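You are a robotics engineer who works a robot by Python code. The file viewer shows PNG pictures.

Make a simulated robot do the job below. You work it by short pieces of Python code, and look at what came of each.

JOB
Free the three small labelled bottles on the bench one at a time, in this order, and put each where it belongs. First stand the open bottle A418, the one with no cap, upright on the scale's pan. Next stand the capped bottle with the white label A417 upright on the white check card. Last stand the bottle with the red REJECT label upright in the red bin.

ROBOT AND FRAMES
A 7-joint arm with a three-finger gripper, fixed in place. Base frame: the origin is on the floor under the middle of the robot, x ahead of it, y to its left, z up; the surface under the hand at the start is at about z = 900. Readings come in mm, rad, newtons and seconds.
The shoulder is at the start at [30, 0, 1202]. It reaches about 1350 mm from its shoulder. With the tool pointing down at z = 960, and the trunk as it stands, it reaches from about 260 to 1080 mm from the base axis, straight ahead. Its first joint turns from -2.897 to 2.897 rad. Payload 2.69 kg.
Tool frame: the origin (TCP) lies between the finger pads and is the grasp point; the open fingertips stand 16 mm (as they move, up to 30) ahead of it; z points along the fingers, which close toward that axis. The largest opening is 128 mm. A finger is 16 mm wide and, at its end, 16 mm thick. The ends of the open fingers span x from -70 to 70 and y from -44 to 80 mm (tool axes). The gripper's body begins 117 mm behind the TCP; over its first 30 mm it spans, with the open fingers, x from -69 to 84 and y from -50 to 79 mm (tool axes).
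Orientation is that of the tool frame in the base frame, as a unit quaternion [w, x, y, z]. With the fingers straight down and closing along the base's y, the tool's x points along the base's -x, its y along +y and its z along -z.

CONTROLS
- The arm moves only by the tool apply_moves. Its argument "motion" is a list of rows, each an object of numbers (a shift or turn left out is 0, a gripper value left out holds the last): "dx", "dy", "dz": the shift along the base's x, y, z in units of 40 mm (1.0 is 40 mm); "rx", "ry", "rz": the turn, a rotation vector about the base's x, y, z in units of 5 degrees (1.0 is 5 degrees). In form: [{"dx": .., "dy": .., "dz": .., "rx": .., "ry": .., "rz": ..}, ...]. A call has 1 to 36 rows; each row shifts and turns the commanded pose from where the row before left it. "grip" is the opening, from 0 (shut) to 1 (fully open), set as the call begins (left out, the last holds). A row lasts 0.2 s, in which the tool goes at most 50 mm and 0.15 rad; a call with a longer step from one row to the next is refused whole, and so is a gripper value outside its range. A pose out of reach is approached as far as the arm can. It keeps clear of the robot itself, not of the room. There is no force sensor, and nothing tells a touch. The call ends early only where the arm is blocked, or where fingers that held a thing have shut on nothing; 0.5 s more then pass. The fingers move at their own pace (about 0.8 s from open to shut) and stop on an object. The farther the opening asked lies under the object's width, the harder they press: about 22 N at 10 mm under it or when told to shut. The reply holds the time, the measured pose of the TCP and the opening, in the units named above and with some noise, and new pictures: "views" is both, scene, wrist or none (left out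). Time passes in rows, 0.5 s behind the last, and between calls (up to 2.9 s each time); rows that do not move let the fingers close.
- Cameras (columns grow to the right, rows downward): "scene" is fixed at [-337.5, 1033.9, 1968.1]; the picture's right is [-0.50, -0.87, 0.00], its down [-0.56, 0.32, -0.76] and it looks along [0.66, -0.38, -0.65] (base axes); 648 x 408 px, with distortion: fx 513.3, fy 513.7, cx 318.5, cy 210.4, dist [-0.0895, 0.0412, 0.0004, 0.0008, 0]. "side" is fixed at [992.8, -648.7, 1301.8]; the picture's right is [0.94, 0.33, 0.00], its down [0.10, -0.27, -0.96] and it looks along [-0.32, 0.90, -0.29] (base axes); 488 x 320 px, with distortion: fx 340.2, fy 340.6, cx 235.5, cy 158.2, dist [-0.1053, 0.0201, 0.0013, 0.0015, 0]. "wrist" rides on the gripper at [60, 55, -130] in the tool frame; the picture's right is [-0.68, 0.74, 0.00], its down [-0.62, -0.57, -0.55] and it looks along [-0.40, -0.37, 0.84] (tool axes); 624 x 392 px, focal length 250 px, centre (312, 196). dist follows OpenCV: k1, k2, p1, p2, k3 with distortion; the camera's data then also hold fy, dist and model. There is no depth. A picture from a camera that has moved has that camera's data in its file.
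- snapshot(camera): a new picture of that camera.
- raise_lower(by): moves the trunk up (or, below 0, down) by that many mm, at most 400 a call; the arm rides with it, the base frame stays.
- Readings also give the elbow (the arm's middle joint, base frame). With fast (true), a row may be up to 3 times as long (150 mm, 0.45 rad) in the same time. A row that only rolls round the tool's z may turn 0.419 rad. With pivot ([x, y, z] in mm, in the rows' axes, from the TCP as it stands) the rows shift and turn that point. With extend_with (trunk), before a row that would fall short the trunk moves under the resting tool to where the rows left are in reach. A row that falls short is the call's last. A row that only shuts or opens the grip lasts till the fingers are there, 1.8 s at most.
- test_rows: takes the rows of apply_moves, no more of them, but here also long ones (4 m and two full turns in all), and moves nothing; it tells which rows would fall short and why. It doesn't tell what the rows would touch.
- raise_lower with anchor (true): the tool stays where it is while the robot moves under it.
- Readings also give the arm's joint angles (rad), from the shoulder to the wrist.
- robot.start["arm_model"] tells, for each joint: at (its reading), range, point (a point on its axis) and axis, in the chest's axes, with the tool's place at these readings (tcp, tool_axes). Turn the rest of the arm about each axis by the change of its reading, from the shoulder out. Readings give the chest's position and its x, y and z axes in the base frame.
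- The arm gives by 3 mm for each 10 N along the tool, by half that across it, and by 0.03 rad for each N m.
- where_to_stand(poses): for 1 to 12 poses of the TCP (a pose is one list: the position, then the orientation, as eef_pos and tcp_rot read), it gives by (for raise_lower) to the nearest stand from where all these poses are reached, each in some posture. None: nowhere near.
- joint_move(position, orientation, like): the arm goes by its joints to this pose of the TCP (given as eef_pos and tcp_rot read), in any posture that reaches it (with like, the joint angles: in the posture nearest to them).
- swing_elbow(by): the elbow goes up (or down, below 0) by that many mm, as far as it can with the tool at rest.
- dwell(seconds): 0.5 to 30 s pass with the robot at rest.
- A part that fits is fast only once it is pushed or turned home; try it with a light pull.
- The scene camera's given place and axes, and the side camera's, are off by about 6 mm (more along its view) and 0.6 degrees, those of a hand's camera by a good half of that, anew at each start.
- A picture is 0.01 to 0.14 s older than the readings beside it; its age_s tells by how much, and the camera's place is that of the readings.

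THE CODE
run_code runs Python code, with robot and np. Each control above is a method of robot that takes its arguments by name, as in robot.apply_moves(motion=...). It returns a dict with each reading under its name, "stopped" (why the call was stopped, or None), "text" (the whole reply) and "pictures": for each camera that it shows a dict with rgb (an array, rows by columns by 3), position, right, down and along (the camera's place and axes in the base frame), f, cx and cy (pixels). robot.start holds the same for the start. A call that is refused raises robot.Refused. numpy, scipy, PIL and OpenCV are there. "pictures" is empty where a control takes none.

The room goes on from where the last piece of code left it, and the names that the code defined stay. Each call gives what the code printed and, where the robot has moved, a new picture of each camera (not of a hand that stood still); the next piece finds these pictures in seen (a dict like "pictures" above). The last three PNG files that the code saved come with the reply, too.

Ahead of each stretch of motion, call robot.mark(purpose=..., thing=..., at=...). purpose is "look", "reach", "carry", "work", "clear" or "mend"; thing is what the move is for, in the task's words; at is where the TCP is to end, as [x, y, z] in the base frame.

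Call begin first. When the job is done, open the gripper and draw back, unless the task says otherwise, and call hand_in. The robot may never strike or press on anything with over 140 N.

Request:
begin()

```text
The code runs in /workdir/runs/start0.
clock: 0.0
eef_pos: [600.0, 354.8, 1292.7]
tcp_rot: [0.0, 0.0, 1.0, -0.001]
opening: 128.2
joint angles: [-0.559, 0.113, 0.288, 1.532, 0.0, 1.206, 0.559]
elbow: [183.6, 96.0, 1713.2]
trunk travel left (down, up): [-149.0, 201.0]
chest position: [0.2, 0.1, 1201.4]
chest axes: [[1.0, -0.0002, -0.0001], [0.0002, 1.0, -0.0001], [0.0001, 0.0001, 1.0]]
at 0 s; pictures: scene, wrist, side
```

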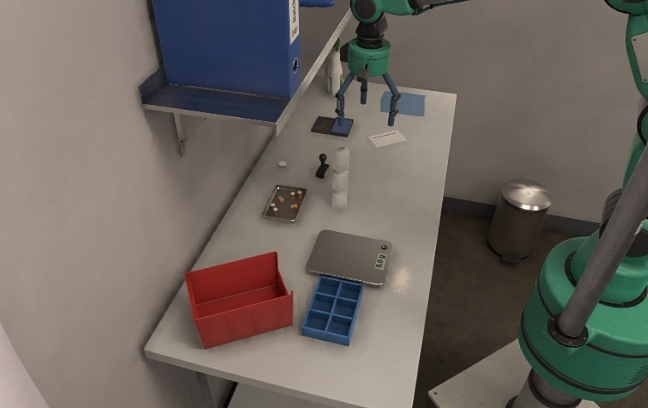

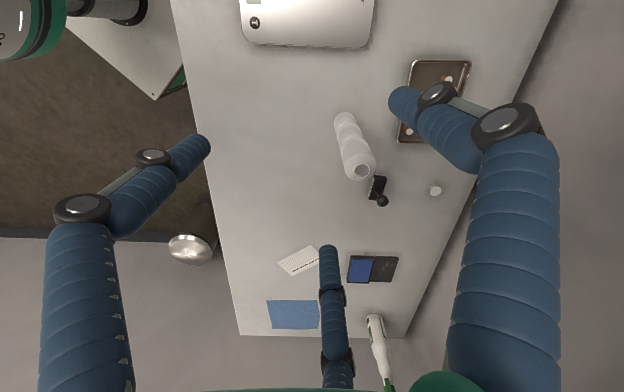

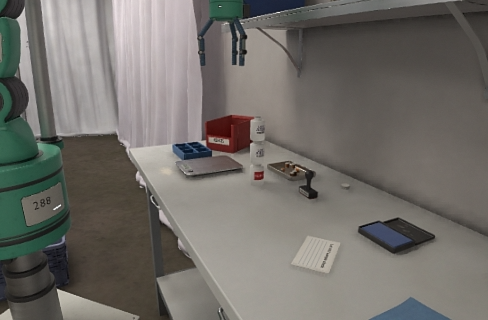

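```python
from PIL import Image
import cv2
s=robot.start
print(s.keys())
print(s['arm_model'])
for k,p in s['pictures'].items():
    print(k,{a:b for a,b in p.items() if a!='rgb'})
def crop(p,box,sc,name):
    im=Image.fromarray(np.asarray(p['rgb']).astype(np.uint8)).crop(box)
    im=im.resize((int(im.width*sc),int(im.height*sc)),Image.BICUBIC); im.save(name)
P=s['pictures']
crop(P['scene'],(170,100,430,360),4,'a.png')
crop(P['side'],(160,100,360,220),6,'b.png')
crop(P['wrist'],(220,0,480,300),4,'c.png')
```

```text
dict_keys(['stopped', 'text', 'clock', 'eef_pos', 'tcp_rot', 'opening', 'joint angles', 'elbow', 'trunk travel left (down, up)', 'chest position', 'chest axes', 'pictures', 'arm_model'])
{'at': [-0.55851, 0.1138, 0.2885, 1.53275, 0.0, 1.20655, 0.55868], 'range': [[-2.86234, 2.86234], [-1.46608, 2.05949], [-0.45379, 1.65806], [0.03491, 2.56563], [-2.86234, 2.86234], [-2.00713, 2.00713], [-3.00197, 3.00197]], 'point': [[29.9, -0.1, -177.7], [29.9, -0.1, 0.3], [56.4, 16.5, 274.1], [183.1, 95.6, 510.1], [325.7, 184.7, 494.1], [599.8, 356.1, 370.9], [599.8, 356.1, 300.9]], 'axis': [[0.0001, 0.0001, -1.0], [-0.53, 0.848, 0.0], [-0.53, 0.848, 0.0], [-0.53, 0.848, 0.0], [0.7924, 0.4952, -0.3562], [-0.53, 0.848, -0.0001], [0.0001, 0.0, -1.0]], 'slides': [False, False, False, False, False, False, False], 'tcp': [599.9, 356.1, 90.9], 'tool_axes': [[-1.0, 0.0002, -0.0001], [0.0002, 1.0, 0.0], [0.0001, 0.0, -1.0]]}
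scene {'position': array([-337.5, 1033.9, 1968.1]), 'right': array([-0.4994, -0.8664,  0.    ]), 'down': array([-0.5623,  0.3241, -0.7608]), 'along': array([ 0.6592, -0.3799, -0.649 ]), 'f': 513.3, 'cx': 318.5, 'cy': 210.4, 'fy': 513.7, 'dist': array([-0.0895,  0.0412,  0.0004,  0.0008,  0.    ]), 'model': 'radial', 'age_s': 0.043}
wrist {'position': array([ 541.3,  411.2, 1422.4]), 'right': array([ 6.77e-01,  7.36e-01, -7.00e-04]), 'down': array([ 0.6156, -0.5657,  0.5486]), 'along': array([ 0.4033, -0.3719, -0.8361]), 'f': 249.9, 'cx': 312.0, 'cy': 196.0, 'age_s': 0.022}
side {'position': array([ 992.8, -648.7, 1301.8]), 'right': array([0.9424, 0.3345, 0.    ]), 'down': array([ 0.0974, -0.2743, -0.9567]), 'along': array([-0.32  ,  0.9016, -0.2911]), 'f': 340.2, 'cx': 235.5, 'cy': 158.2, 'fy': 340.6, 'dist': array([-0.1053,  0.0201,  0.0013,  0.0015,  0.    ]), 'model': 'radial', 'age_s': 0.022}
at 0 s; pictures: a.png, b.png, c.png
```

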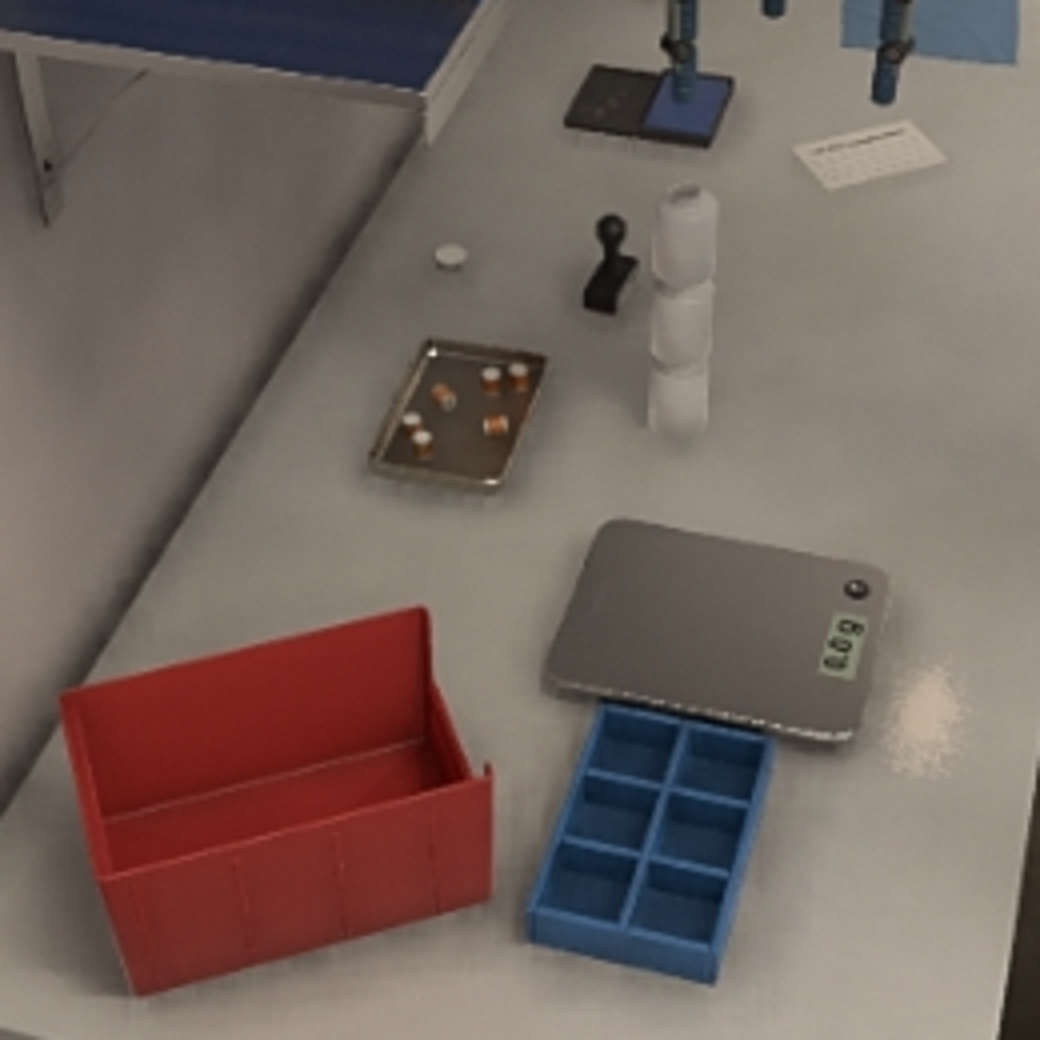

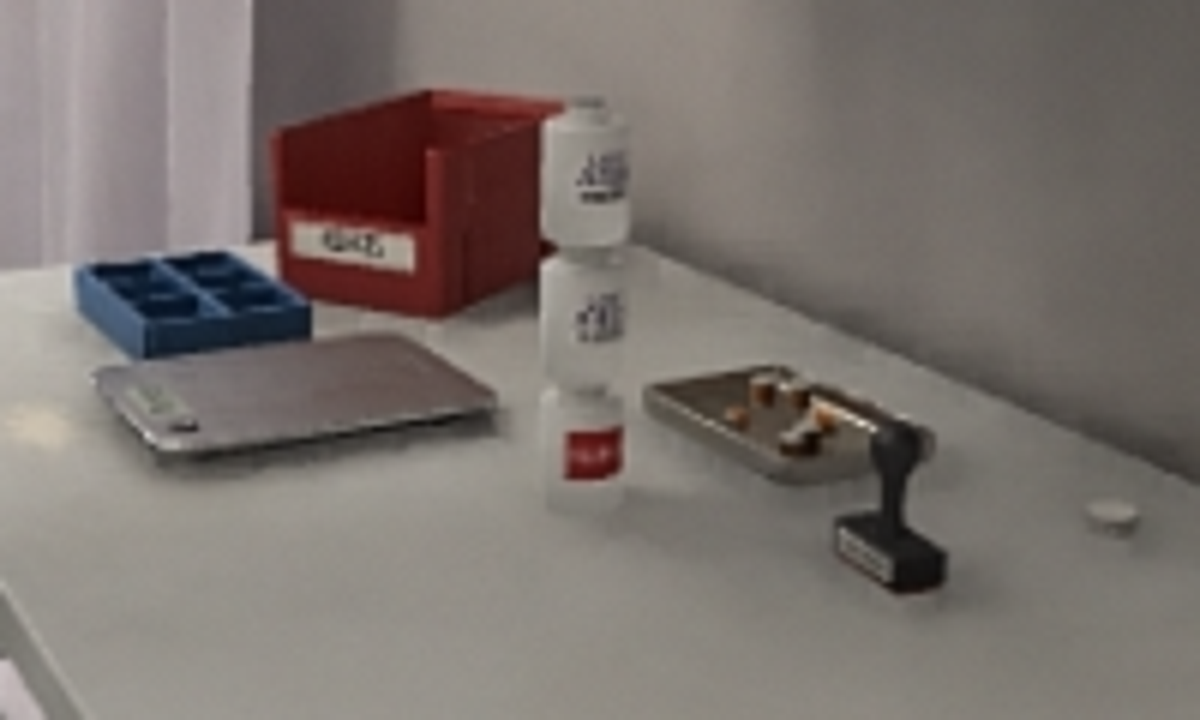

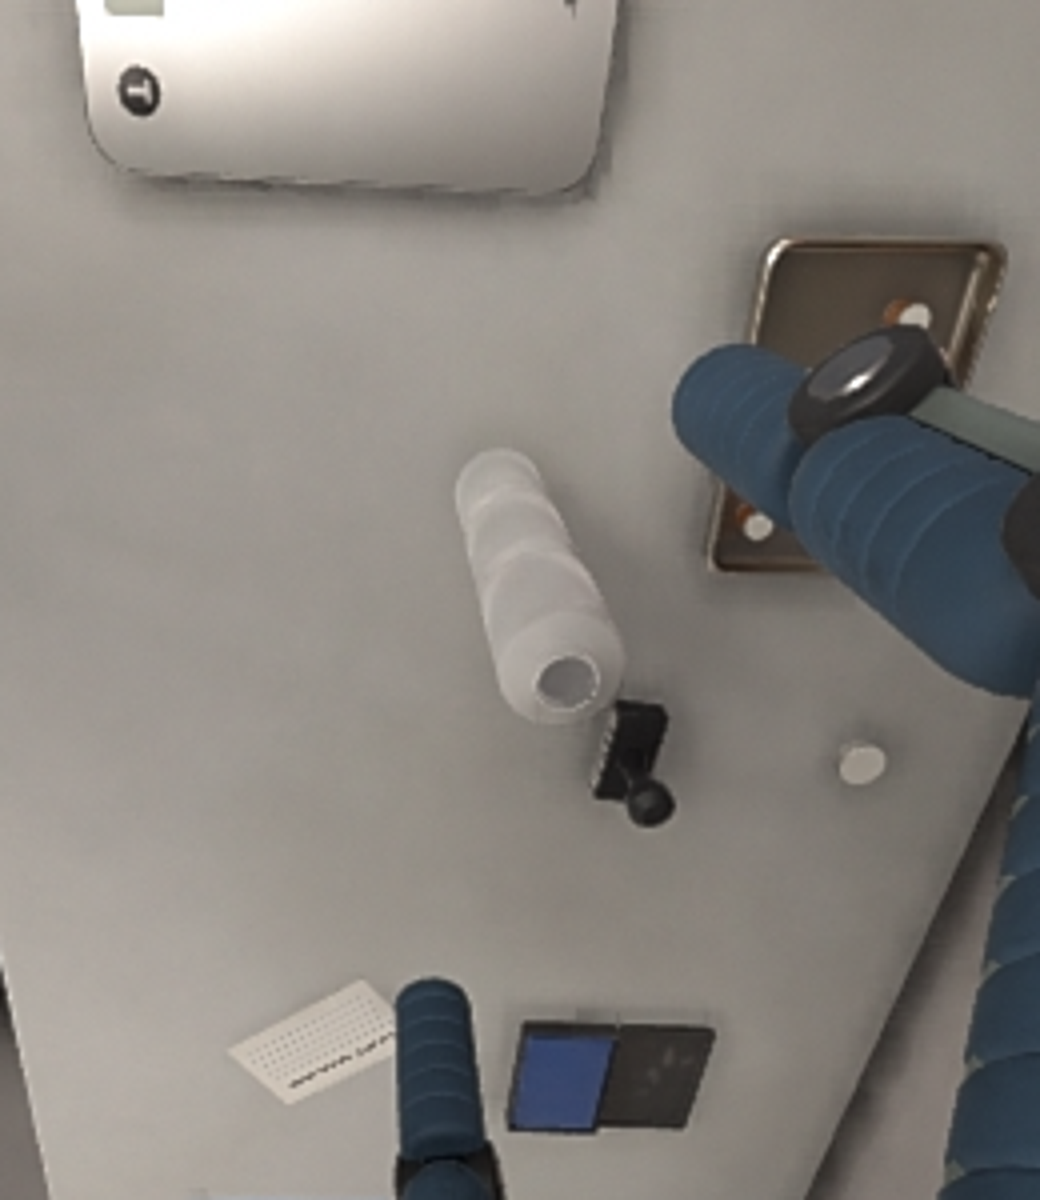

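```python
def snap(cam,n=6):
    ims=[]
    for i in range(n):
        r=robot.snapshot(camera=cam); p=r['pictures'][cam]; ims.append(np.asarray(p['rgb']).astype(float))
    p=dict(p); p['rgb']=np.mean(ims,0); return p
A={c:snap(c,8) for c in ['scene','side','wrist']}
print({a:b for a,b in A['wrist'].items() if a!='rgb'})
def gcrop(p,box,sc,name,step=10,gain=None,pts=None):
    from PIL import ImageDraw
    a=np.asarray(p['rgb']).astype(np.float32)
    x0,y0,x1,y1=box
    a=a[y0:y1,x0:x1]
    if gain is not None:
        lo,hi=gain; a=(a-lo)/(hi-lo)*255
    a=cv2.resize(a,None,fx=sc,fy=sc,interpolation=cv2.INTER_CUBIC)
    im=Image.fromarray(np.clip(a,0,255).astype(np.uint8)); d=ImageDraw.Draw(im)
    for x in range((x0+step-1)//step*step,x1,step):
        X=(x-x0+0.5)*sc; d.line([(X,0),(X,8)],fill=(255,255,0)); d.text((X+2,8),str(x),fill=(255,255,0))
    for y in range((y0+step-1)//step*step,y1,step):
        Y=(y-y0+0.5)*sc; d.line([(0,Y),(8,Y)],fill=(255,255,0)); d.text((10,Y-4),str(y),fill=(255,255,0))
    if pts is not None:
        for u,v in pts:
            X=(u-x0+0.5)*sc;Y=(v-y0+0.5)*sc; d.ellipse([X-1,Y-1,X+1,Y+1],fill=(0,255,0))
    im.save(name)
gcrop(A['scene'],(260,110,420,230),8,'a.png')
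gcrop(A['side'],(230,105,360,210),9,'b.png')
gcrop(A['wrist'],(260,100,450,300),6,'c.png')
```

```text
{'position': array([ 541.3,  411.2, 1422.4]), 'right': array([ 6.77e-01,  7.36e-01, -7.00e-04]), 'down': array([ 0.6156, -0.5657,  0.5486]), 'along': array([ 0.4033, -0.3719, -0.8361]), 'f': 249.9, 'cx': 312.0, 'cy': 196.0, 'age_s': 0.022}
at 0 s; pictures: a.png, b.png, c.png
```

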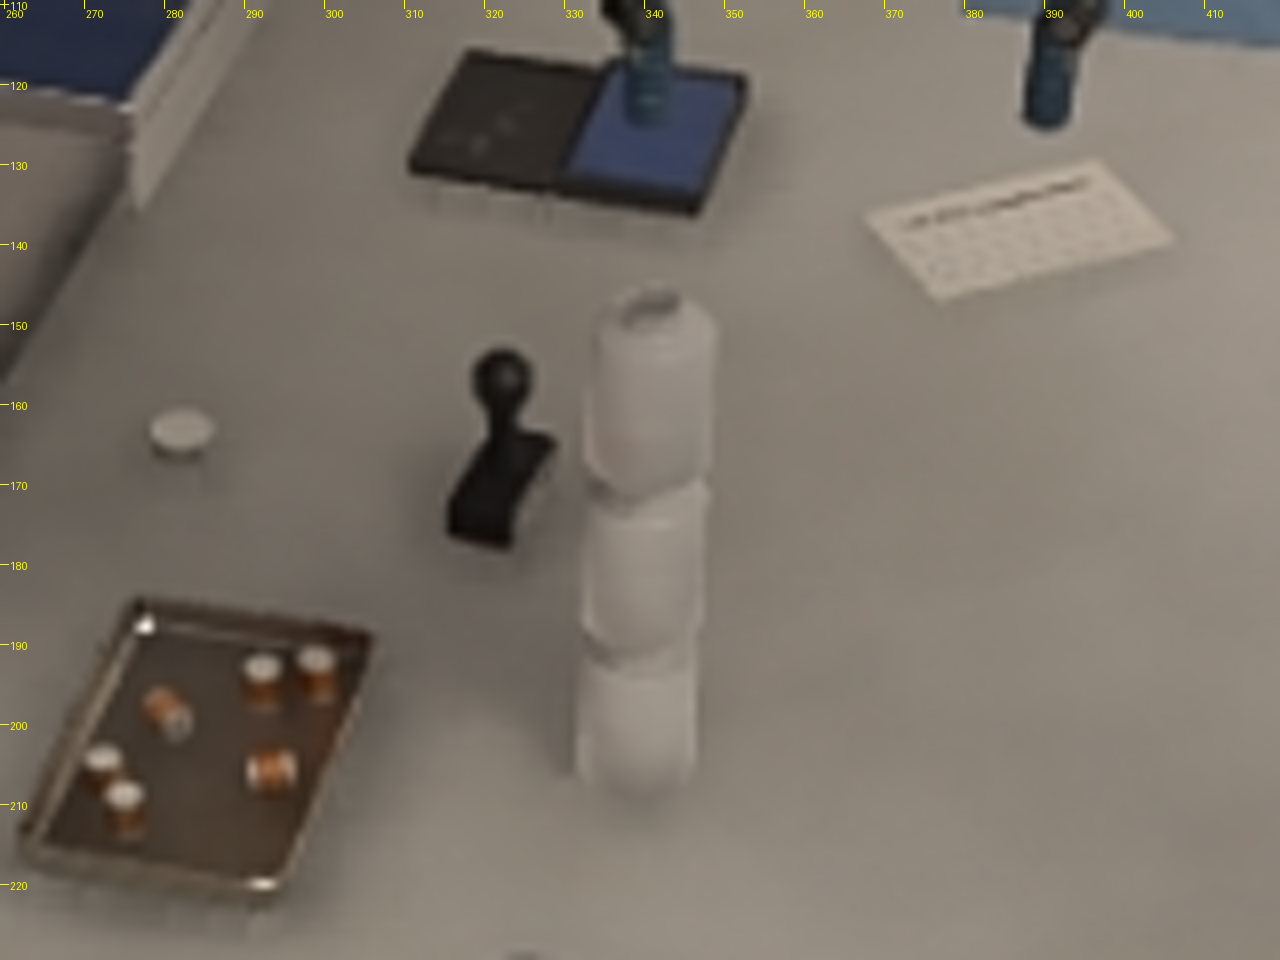

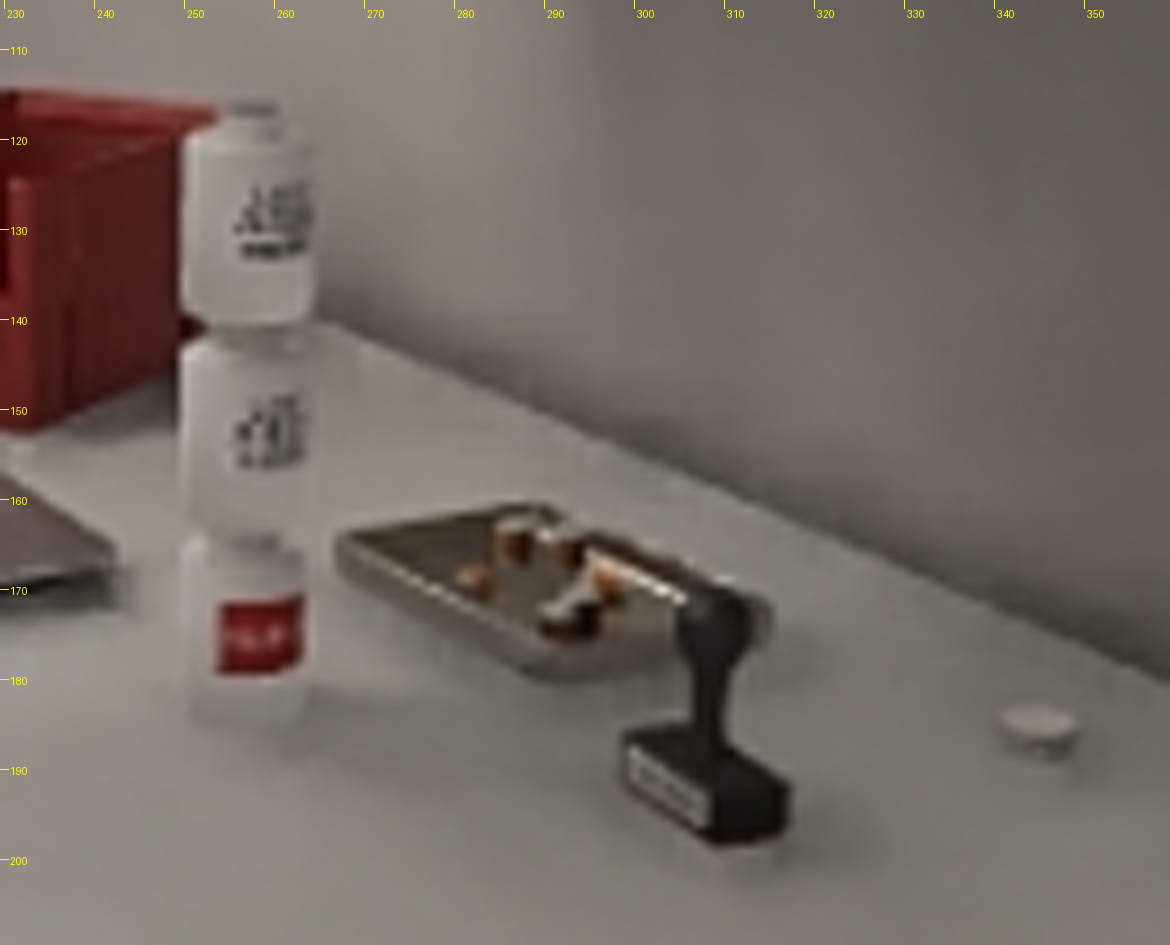

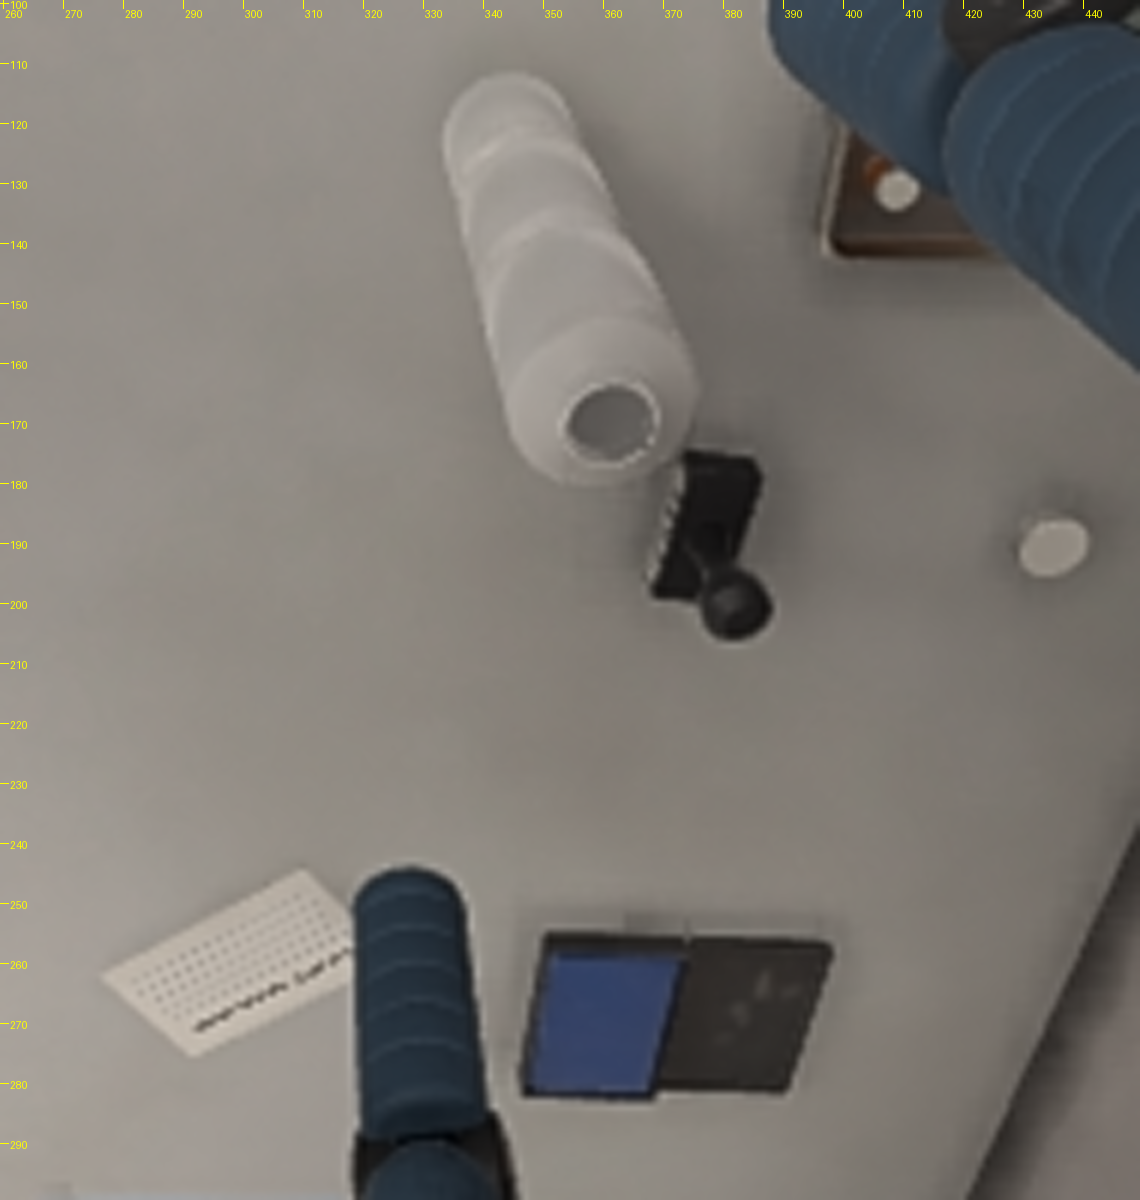

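```python
gcrop(A['side'],(280,205,450,320),7,'a.png')
gcrop(A['side'],(165,105,275,190),11,'b.png')
gcrop(A['scene'],(175,220,405,360),6,'c.png')
```

```text
at 0 s; pictures: a.png, b.png, c.png
```

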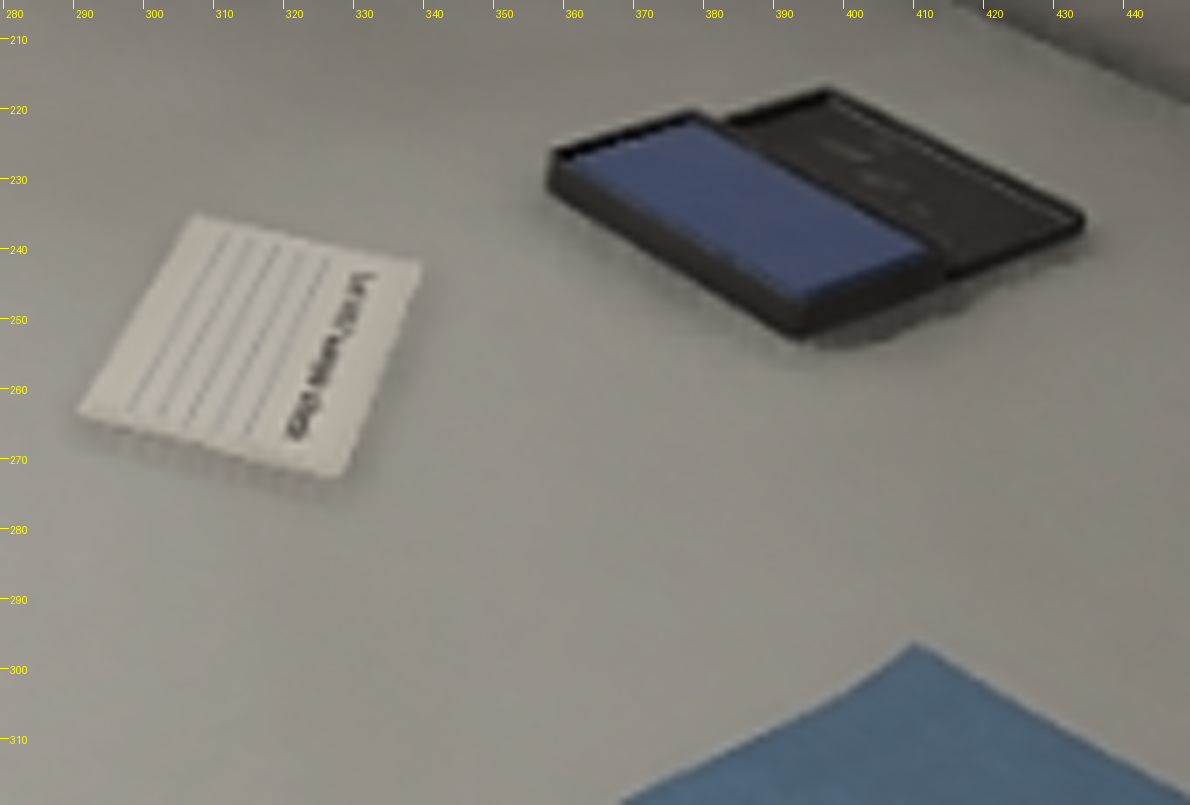

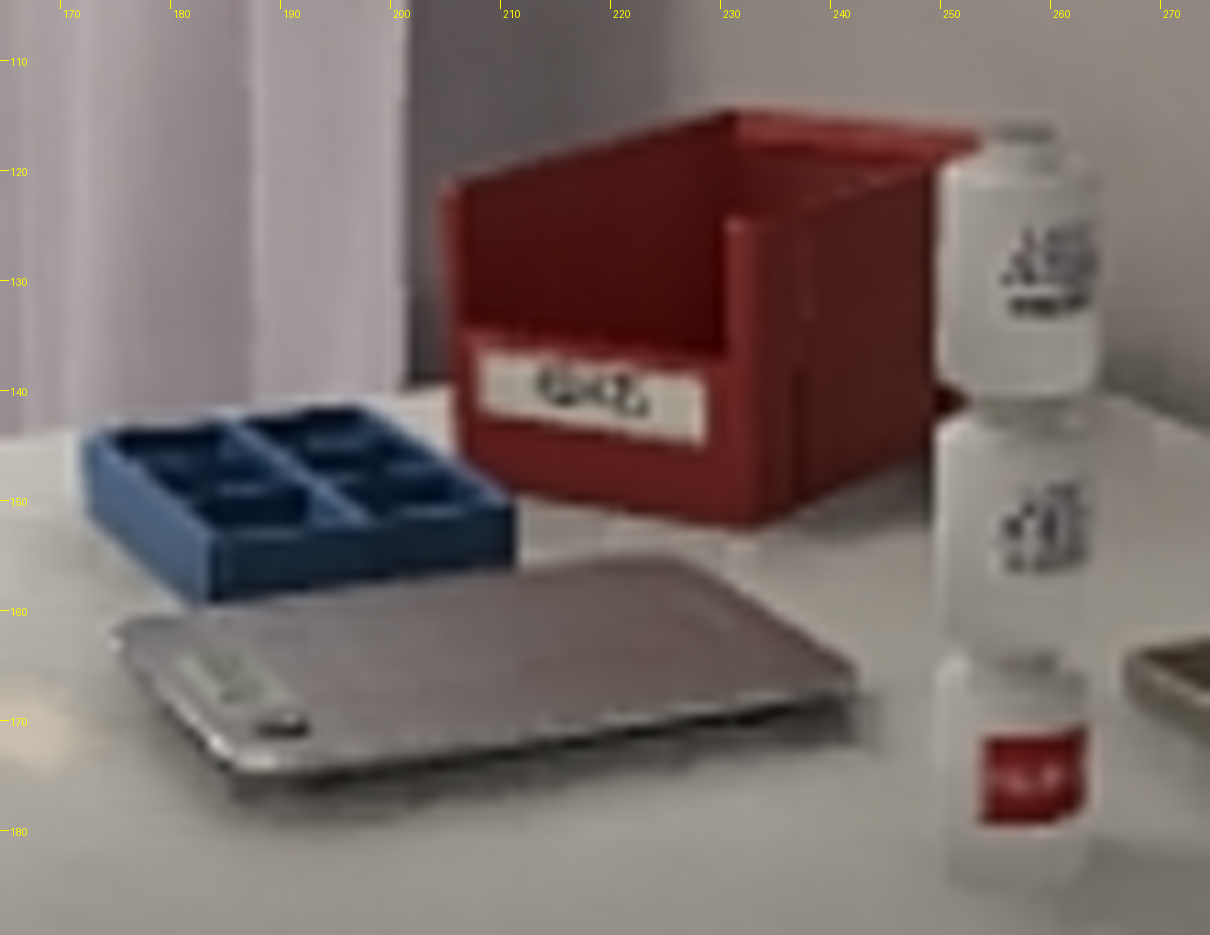

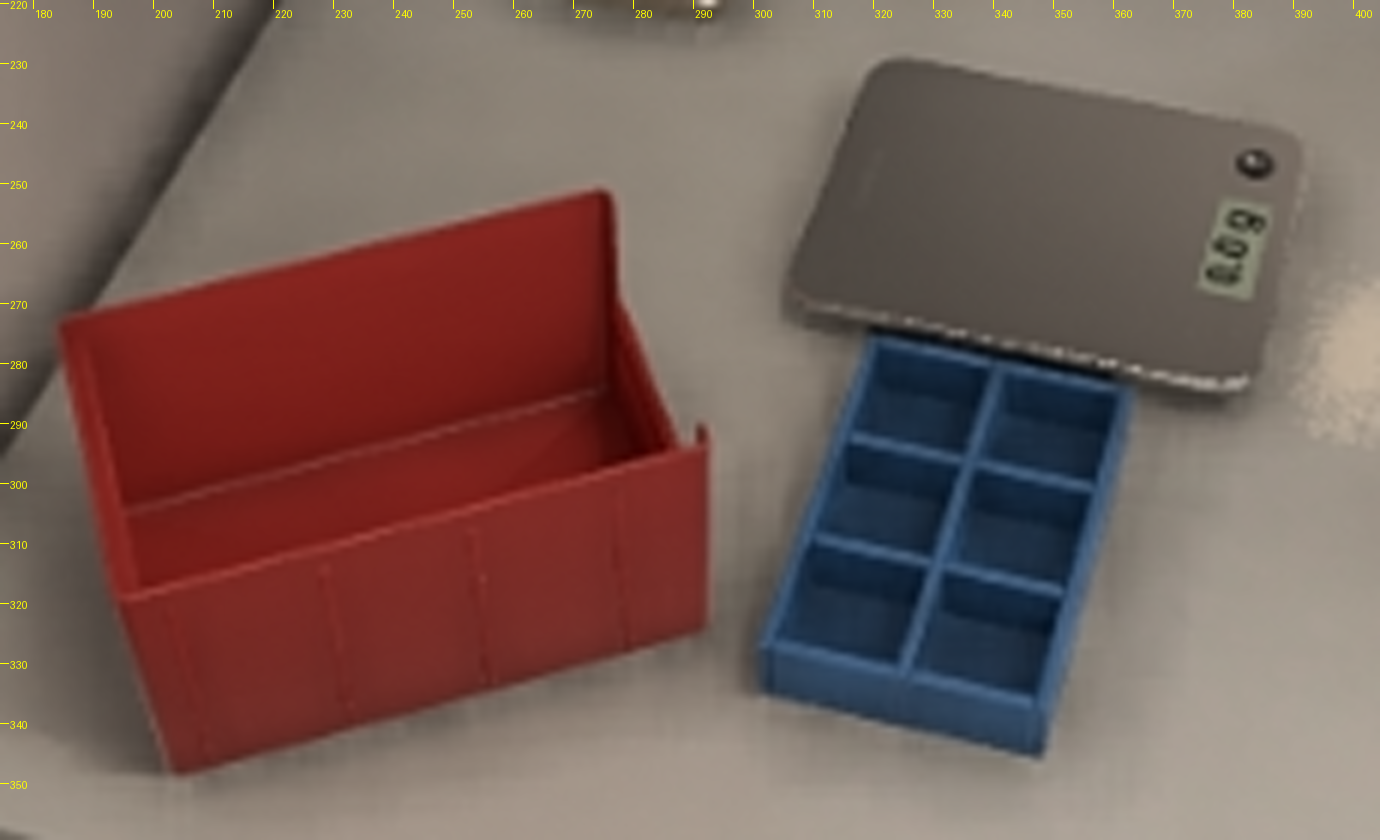

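```python
gcrop(A['side'],(180,0,310,90),9,'a.png')
gcrop(A['scene'],(310,0,470,140),7,'b.png')
gcrop(A['wrist'],(160,0,490,350),3,'c.png',step=20)
```

```text
at 0 s; pictures: a.png, b.png, c.png
```

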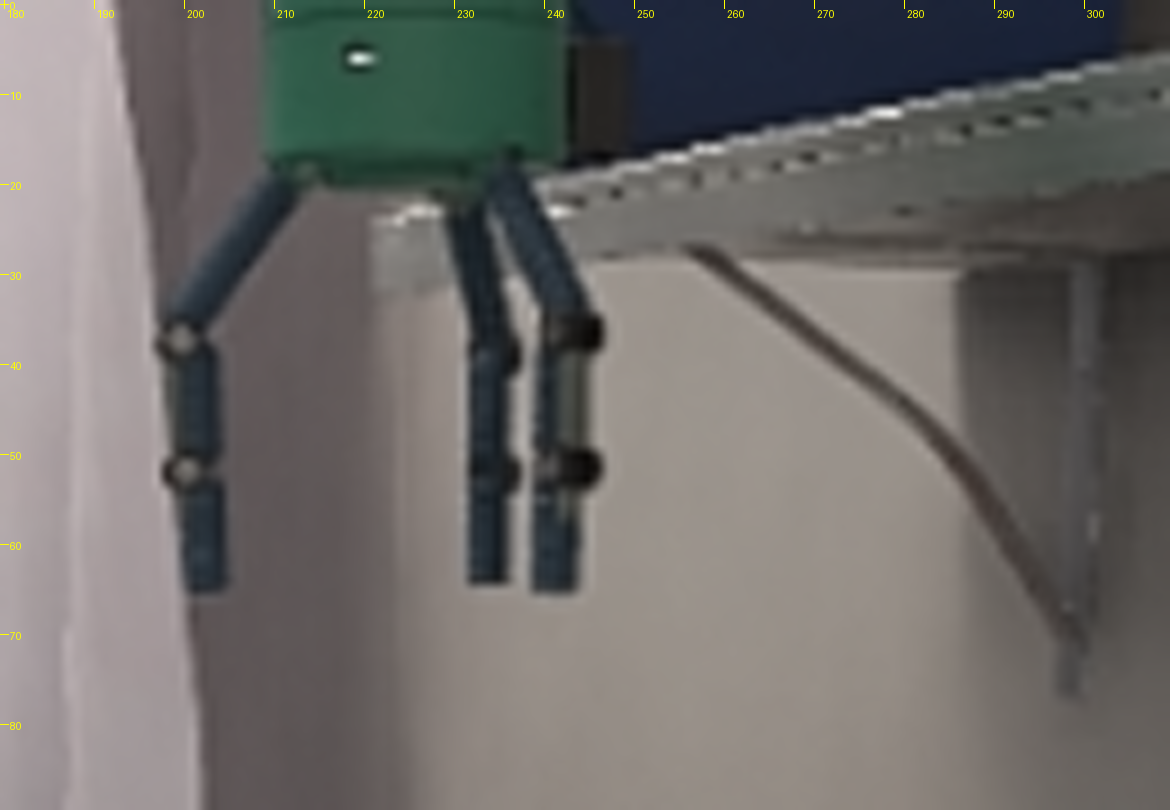

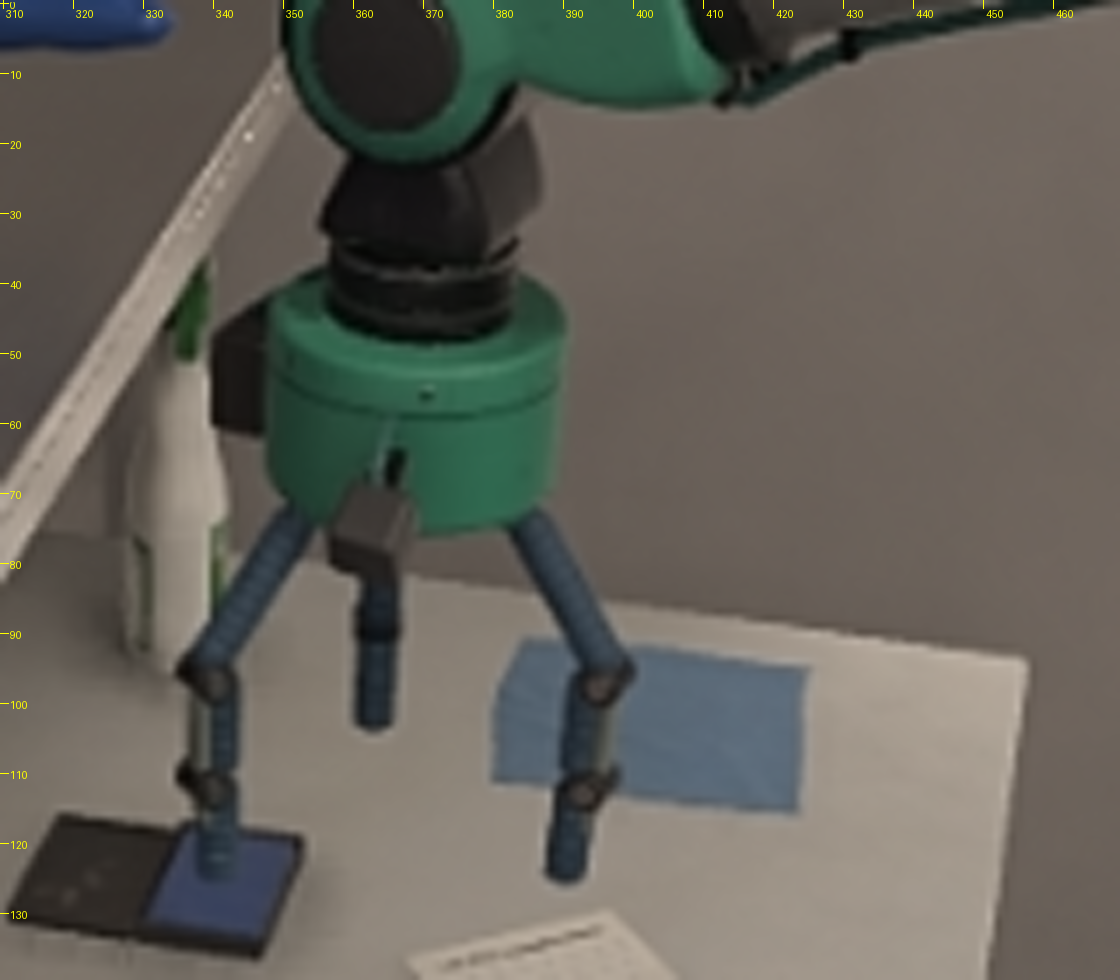

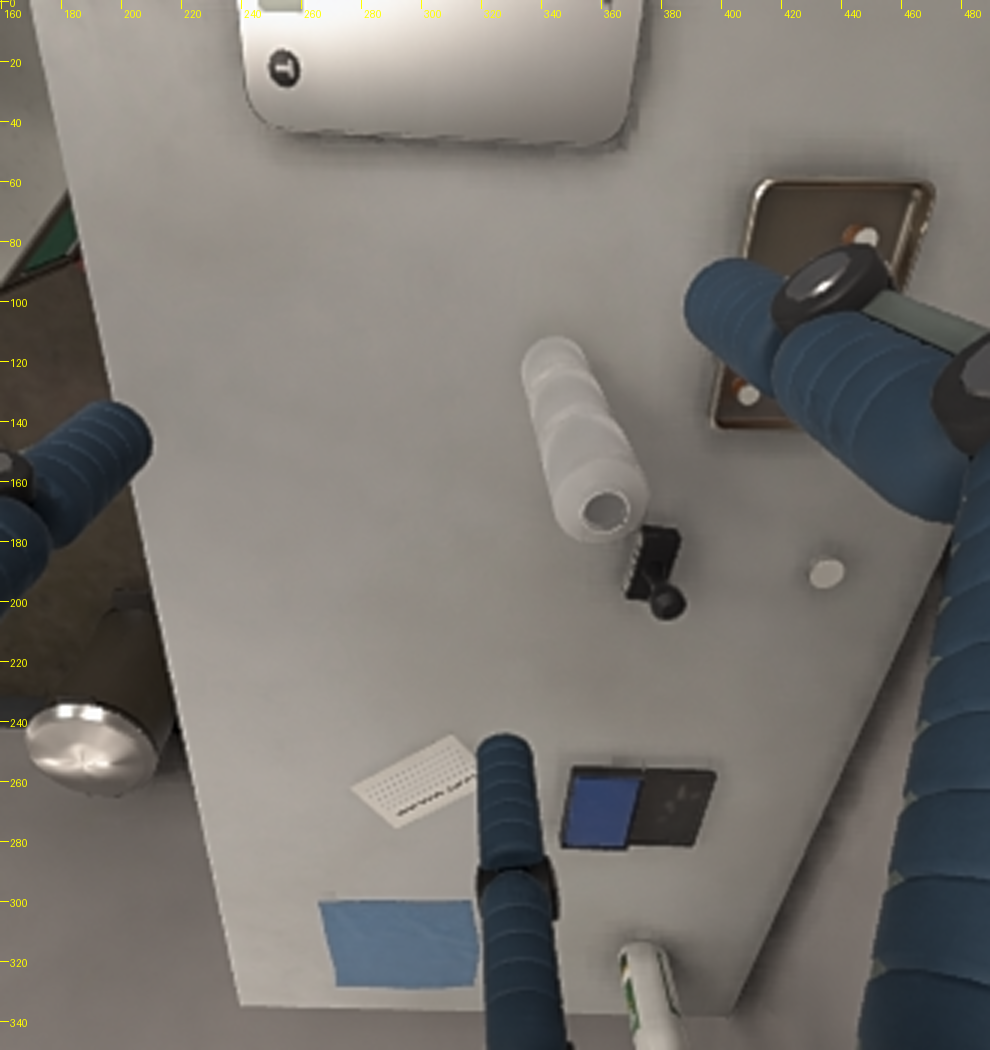

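```python
from scipy.spatial.transform import Rotation as Rot
from scipy.optimize import least_squares
def px(o,sc,X,Y): return (o[0]+X/sc-0.5,o[1]+Y/sc-0.5)
def camRT(p,d=None):
    R=np.array([p['right'],p['down'],p['along']],float)
    U,_,Vt=np.linalg.svd(R); R=U@Vt
    t=np.array(p['position'],float)
    if d is not None:
        t=t+R.T@d[:3]; R=Rot.from_rotvec(d[3:]).as_matrix()@R
    return R,t
def proj(p,X,d=None):
    R,t=camRT(p,d); c=(np.atleast_2d(X)-t)@R.T
    x=c[:,0]/c[:,2];y=c[:,1]/c[:,2]
    if 'dist' in p:
        k1,k2,p1,p2,k3=p['dist'];r2=x*x+y*y;k=1+k1*r2+k2*r2*r2
        x,y=x*k+2*p1*x*y+p2*(r2+2*x*x),y*k+p1*(r2+2*y*y)+2*p2*x*y
    return np.stack([p['f']*x+p['cx'],p.get('fy',p['f'])*y+p['cy']],1)
def ray(p,uv,d=None):
    R,t=camRT(p,d)
    K=np.array([[p['f'],0,p['cx']],[0,p.get('fy',p['f']),p['cy']],[0,0,1]])
    n=cv2.undistortPoints(np.array([[uv]],float),K,np.array(p.get('dist',np.zeros(5)),float))[0,0]
    v=R.T@np.array([n[0],n[1],1]); return t,v/np.linalg.norm(v)
def onz(p,uv,z,d=None):
    t,v=ray(p,uv,d); return t+v*(z-t[2])/v[2]
S1=lambda X,Y:('scene',px((260,110),8,X,Y)); S2=lambda X,Y:('scene',px((175,220),6,X,Y)); S3=lambda X,Y:('scene',px((310,0),7,X,Y))
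D1=lambda X,Y:('side',px((230,105),9,X,Y)); D2=lambda X,Y:('side',px((280,205),7,X,Y)); D3=lambda X,Y:('side',px((165,105),11,X,Y)); D4=lambda X,Y:('side',px((180,0),9,X,Y))
W1=lambda X,Y:('wrist',px((260,100),6,X,Y)); W2=lambda X,Y:('wrist',px((160,0),3,X,Y))
obs={
'c1':[S1(862,215),D2(425,262)],
'c2':[S1(1098,159),D2(343,479),W1(192,1058)],
'c3':[S1(1177,239),D2(76,411),W1(99,977)],
'c4':[S1(940,302),D2(195,213),W1(303,868)],
'cap':[S1(182,429),D1(1037,720),W1(1054,548)],
'knob':[S1(502,377),D1(714,624),W1(736,604)],
'mouth':[S1(651,305),D1(250,108),W1(611,423)],
'tare':[S2(1254,162),D3(282,724),W2(284,68)],
'cl1':[S3(492,782),D2(915,642),W2(471,901)],
'cl2':[S3(800,814),W2(319,902)],
'cl3':[S3(810,668),W2(337,986)],
'tab':[S3(1028,660),W2(241,1004)],
'ink1':[S1(566,175),D2(692,124),W1(682,956)],
'ink2':[S1(695,190),D2(566,163),W1(553,953)],
'ink3':[S1(738,85),D2(797,293),W1(531,1088)],
'lid1':[S1(408,164),D2(828,87),W1(833,943)],
'lid2':[S1(468,49),D2(1087,213),W1(788,1093)],
'binF1':[S2(608,190),D3(750,218)],
'binF2':[S2(708,445),D3(445,185)],
'binB2':[S2(118,600),D3(732,110)],
't1':[S2(873,337),D3(515,505)],'t2':[S2(1133,388),D3(213,535)],'t3':[S2(1047,705),D3(83,432)],'t4':[S2(762,643),D3(362,405)],
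}
tcp0=np.array(s['eef_pos'])
known=[(tcp0+[0,72,-16],[S3(216,868),D4(488,584)]),(tcp0+[-62.35,-36,-16],[S3(566,872),D4(206,591)]),(tcp0+[62.35,-36,-16],[S3(374,720),D4(555,592)])]
V=dict(A)
def ctype(v): return 'wrist' if v.startswith('w') else v
def tri(ol,D=None):
    M=np.zeros((3,3));b=np.zeros(3)
    for c,uv in ol:
        t,v=ray(V[c],uv,None if D is None else D[ctype(c)]);Q=np.eye(3)-np.outer(v,v);M+=Q;b+=Q@t
    return np.linalg.solve(M,b)
flat=['c1','c2','c3','c4','tab']
def BA():
    names=list(obs)
    x0=np.concatenate([np.zeros(18),[900]]+[tri(obs[n]) for n in names])
    def un(x): return {'scene':x[:6],'side':x[6:12],'wrist':x[12:18]},dict(zip(names,x[19:].reshape(-1,3)))
    def f(x):
        D,X=un(x);r=[]
        for c,k in (('scene',1),('side',1),('wrist',.55)):
            r+=list(D[c][:3]/(np.array([4,4,7])*k))+list(D[c][3:]/(0.007*k))
        for n in names:
            for c,uv in obs[n]: r+=list((proj(V[c],X[n],D[ctype(c)])[0]-uv)/0.4)
        for Xk,ol in known:
            for c,uv in ol: r+=list((proj(V[c],Xk,D[ctype(c)])[0]-uv)/0.6)
        for n in flat: r.append((X[n][2]-x[18])/0.7)
        r.append((x[18]-900)/5)
        return np.array(r)
    so=least_squares(f,x0,loss='soft_l1',x_scale='jac')
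    D,X=un(so.x)
    return D,X,so
np.set_printoptions(precision=3,suppress=True,linewidth=150)
D,X,so=BA()
print(D,so.x[18])
for n in X: print(n,X[n].round(1),[ (proj(V[c],X[n],D[ctype(c)])[0]-uv).round(1) for c,uv in obs[n]])
for Xk,ol in known: print([ (proj(V[c],Xk,D[c])[0]-uv).round(1) for c,uv in ol])
```

```text
{'scene': array([ 1.995,  3.02 ,  6.347,  0.014, -0.001,  0.006]), 'side': array([-4.055,  1.101, -2.875, -0.002,  0.001, -0.002]), 'wrist': array([ 1.611,  0.087, -2.379, -0.   , -0.001,  0.   ])} 901.9984772170194
c1 [987.5  56.7 902. ] [array([-0.1, -0.1]), array([-0.1,  0.1])]
c2 [972.7 -70.2 902.1] [array([-0. , -0.1]), array([-0.1,  0.1]), array([0.2, 0.1])]
c3 [896.5 -60.7 902.2] [array([0.2, 0.2]), array([0.1, 0. ]), array([ 0. , -0.1])]
c4 [911.6  65.4 901.8] [array([-0.2, -0.3]), array([-0.3,  0. ]), array([0. , 0.1])]
cap [981.8 415.6 908.7] [array([0.2, 0.1]), array([ 0.2, -0.1]), array([ 0. , -0.1])]
knob [876.5 316.8 965.8] [array([0.1, 0.3]), array([ 0.1, -0.1]), array([0. , 0.1])]
mouth [ 702.6  356.5 1120.2] [array([ 0.2, -0.1]), array([-0. ,  0.1]), array([ 0.1, -0. ])]
tare [466.1 351.7 919.1] [array([0.1, 0.1]), array([ 0.5, -0. ]), array([-0.1, -0. ])]
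cl1 [1119.1  -95.3  900.8] [array([ 0.4, -0.3]), array([0., 0.]), array([ 0.2, -0.2])]
cl2 [1003.3 -227.5  900.6] [array([-0. ,  0.1]), array([-0. ,  0.1])]
cl3 [1136.4 -342.4  900.9] [array([ 0., -0.]), array([ 0., -0.])]
tab [1079.3 -466.3  901.9] [array([-0.2, -0. ]), array([-0.2,  0. ])]
ink1 [1073.5  168.   910.6] [array([-0.2, -0. ]), array([ 0.1, -0.1]), array([-0.2, -0.1])]
ink2 [1030.1  122.8  911.1] [array([-0. ,  0.3]), array([-0.,  0.]), array([0.1, 0.2])]
ink3 [1099.8   54.   912.7] [array([ 0. , -0.1]), array([ 0.1, -0. ]), array([-0. , -0.2])]
lid1 [1124.5  224.8  905.3] [array([-0.1,  0.2]), array([-0.2,  0.1]), array([0.1, 0.5])]
lid2 [1201.4  147.9  907. ] [array([-0.1, -0.1]), array([ 0.1, -0.1]), array([-0.2, -0.2])]
binF1 [ 506.6  668.6 1024.9] [array([-0.1, -0.1]), array([-0.1,  0.1])]
binF2 [ 364.1  695.7 1023.9] [array([-0.2, -0.1]), array([-0.6,  0.2])]
binB2 [ 406.8  922.7 1021.9] [array([0.1, 0.1]), array([ 0.2, -0.1])]
t1 [450.2 570.6 932.3] [array([0., 0.]), array([ 0., -0.])]
t2 [367.1 488.2 934.9] [array([-0.1, -0.1]), array([-0.2,  0.1])]
t3 [246.5 608.1 934.2] [array([0., 0.]), array([ 0., -0.])]
t4 [329.7 691.6 932.4] [array([0.1, 0. ]), array([ 0.1, -0. ])]
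[array([0.4, 0.2]), array([ 0. , -0.1])]
[array([-0.1,  0. ]), array([ 0.2, -0.2])]
[array([-0.1,  0.2]), array([ 0.1, -0.1])]
at 0 s; pictures: none, as the robot has not moved
```

```python
def circ(c,z,r,n=40):
    a=np.linspace(0,2*np.pi,n,endpoint=False); return np.stack([c[0]+r*np.cos(a),c[1]+r*np.sin(a),np.full(n,z)],1)
c0=(702.6,356.5)
M=np.concatenate([circ(c0,z0+dz,r) for z0 in (901.5,975,1048.5) for dz,r in ((2,22.5),(58,22.5),(72,11.5))])
gcrop(A['scene'],(320,140,360,215),14,'a.png',pts=proj(A['scene'],M,D['scene']),gain=(60,190))
gcrop(A['side'],(238,110,278,190),14,'b.png',pts=proj(A['side'],M,D['side']),gain=(60,190))
gcrop(A['wrist'],(322,105,385,188),13,'c.png',pts=proj(A['wrist'],M,D['wrist']),gain=(60,200))
for n,(Xp,Yp) in dict(a=(872,50),b=(1312,130),c=(1258,388),d=(778,298)).items(): print('scale',n,onz(A['scene'],S2(Xp,Yp)[1],917.5,D['scene']))
for n,(Xp,Yp,z) in dict(F1=(610,188,1024),F2=(710,445,1024),B2=(116,600,1024),B1=(58,322,1024),bF2=(708,629,901.5),bB2=(175,777,901.5),fl1=(605,388,904),fl2=(128,514,904),lip=(138,590,1024),lip2=(85,335,1024)).items(): print('bin',n,onz(A['scene'],S2(Xp,Yp)[1],z,D['scene']))
print('shelf',tri([S1(133,108),D4(372,220)],D),tri([S1(137,208),D4(372,295)],D))
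sh=tri([S1(133,108),D4(372,220)],D)
print(onz(A['scene'],S3(285,55)[1],sh[2],D['scene']),onz(A['scene'],(141,103),sh[2],D['scene']))
print('card',np.mean([X[k] for k in ['c1','c2','c3','c4']],0))
```

```text
scale a [625.18  470.466 917.5  ]
scale b [471.662 313.728 917.5  ]
scale c [351.191 430.578 917.5  ]
scale d [503.335 589.886 917.5  ]
bin F1 [ 507.753  666.916 1024.   ]
bin F2 [ 363.05   694.924 1024.   ]
bin B2 [ 405.724  923.667 1024.   ]
bin B1 [ 549.885  897.134 1024.   ]
bin bF2 [367.193 697.782 901.5  ]
bin bB2 [407.592 918.811 901.5  ]
bin fl1 [504.703 677.724 904.   ]
bin fl2 [541.717 889.763 904.   ]
bin lip [ 406.093  914.818 1024.   ]
bin lip2 [ 537.735  889.782 1024.   ]
shelf [ 457.961  669.505 1428.141] [ 458.794  668.92  1397.066]
[ 932.671  194.366 1428.141] [ 672.169  881.428 1428.141]
card [942.084  -2.201 902.021]
at 0 s; pictures: a.png, b.png, c.png
```

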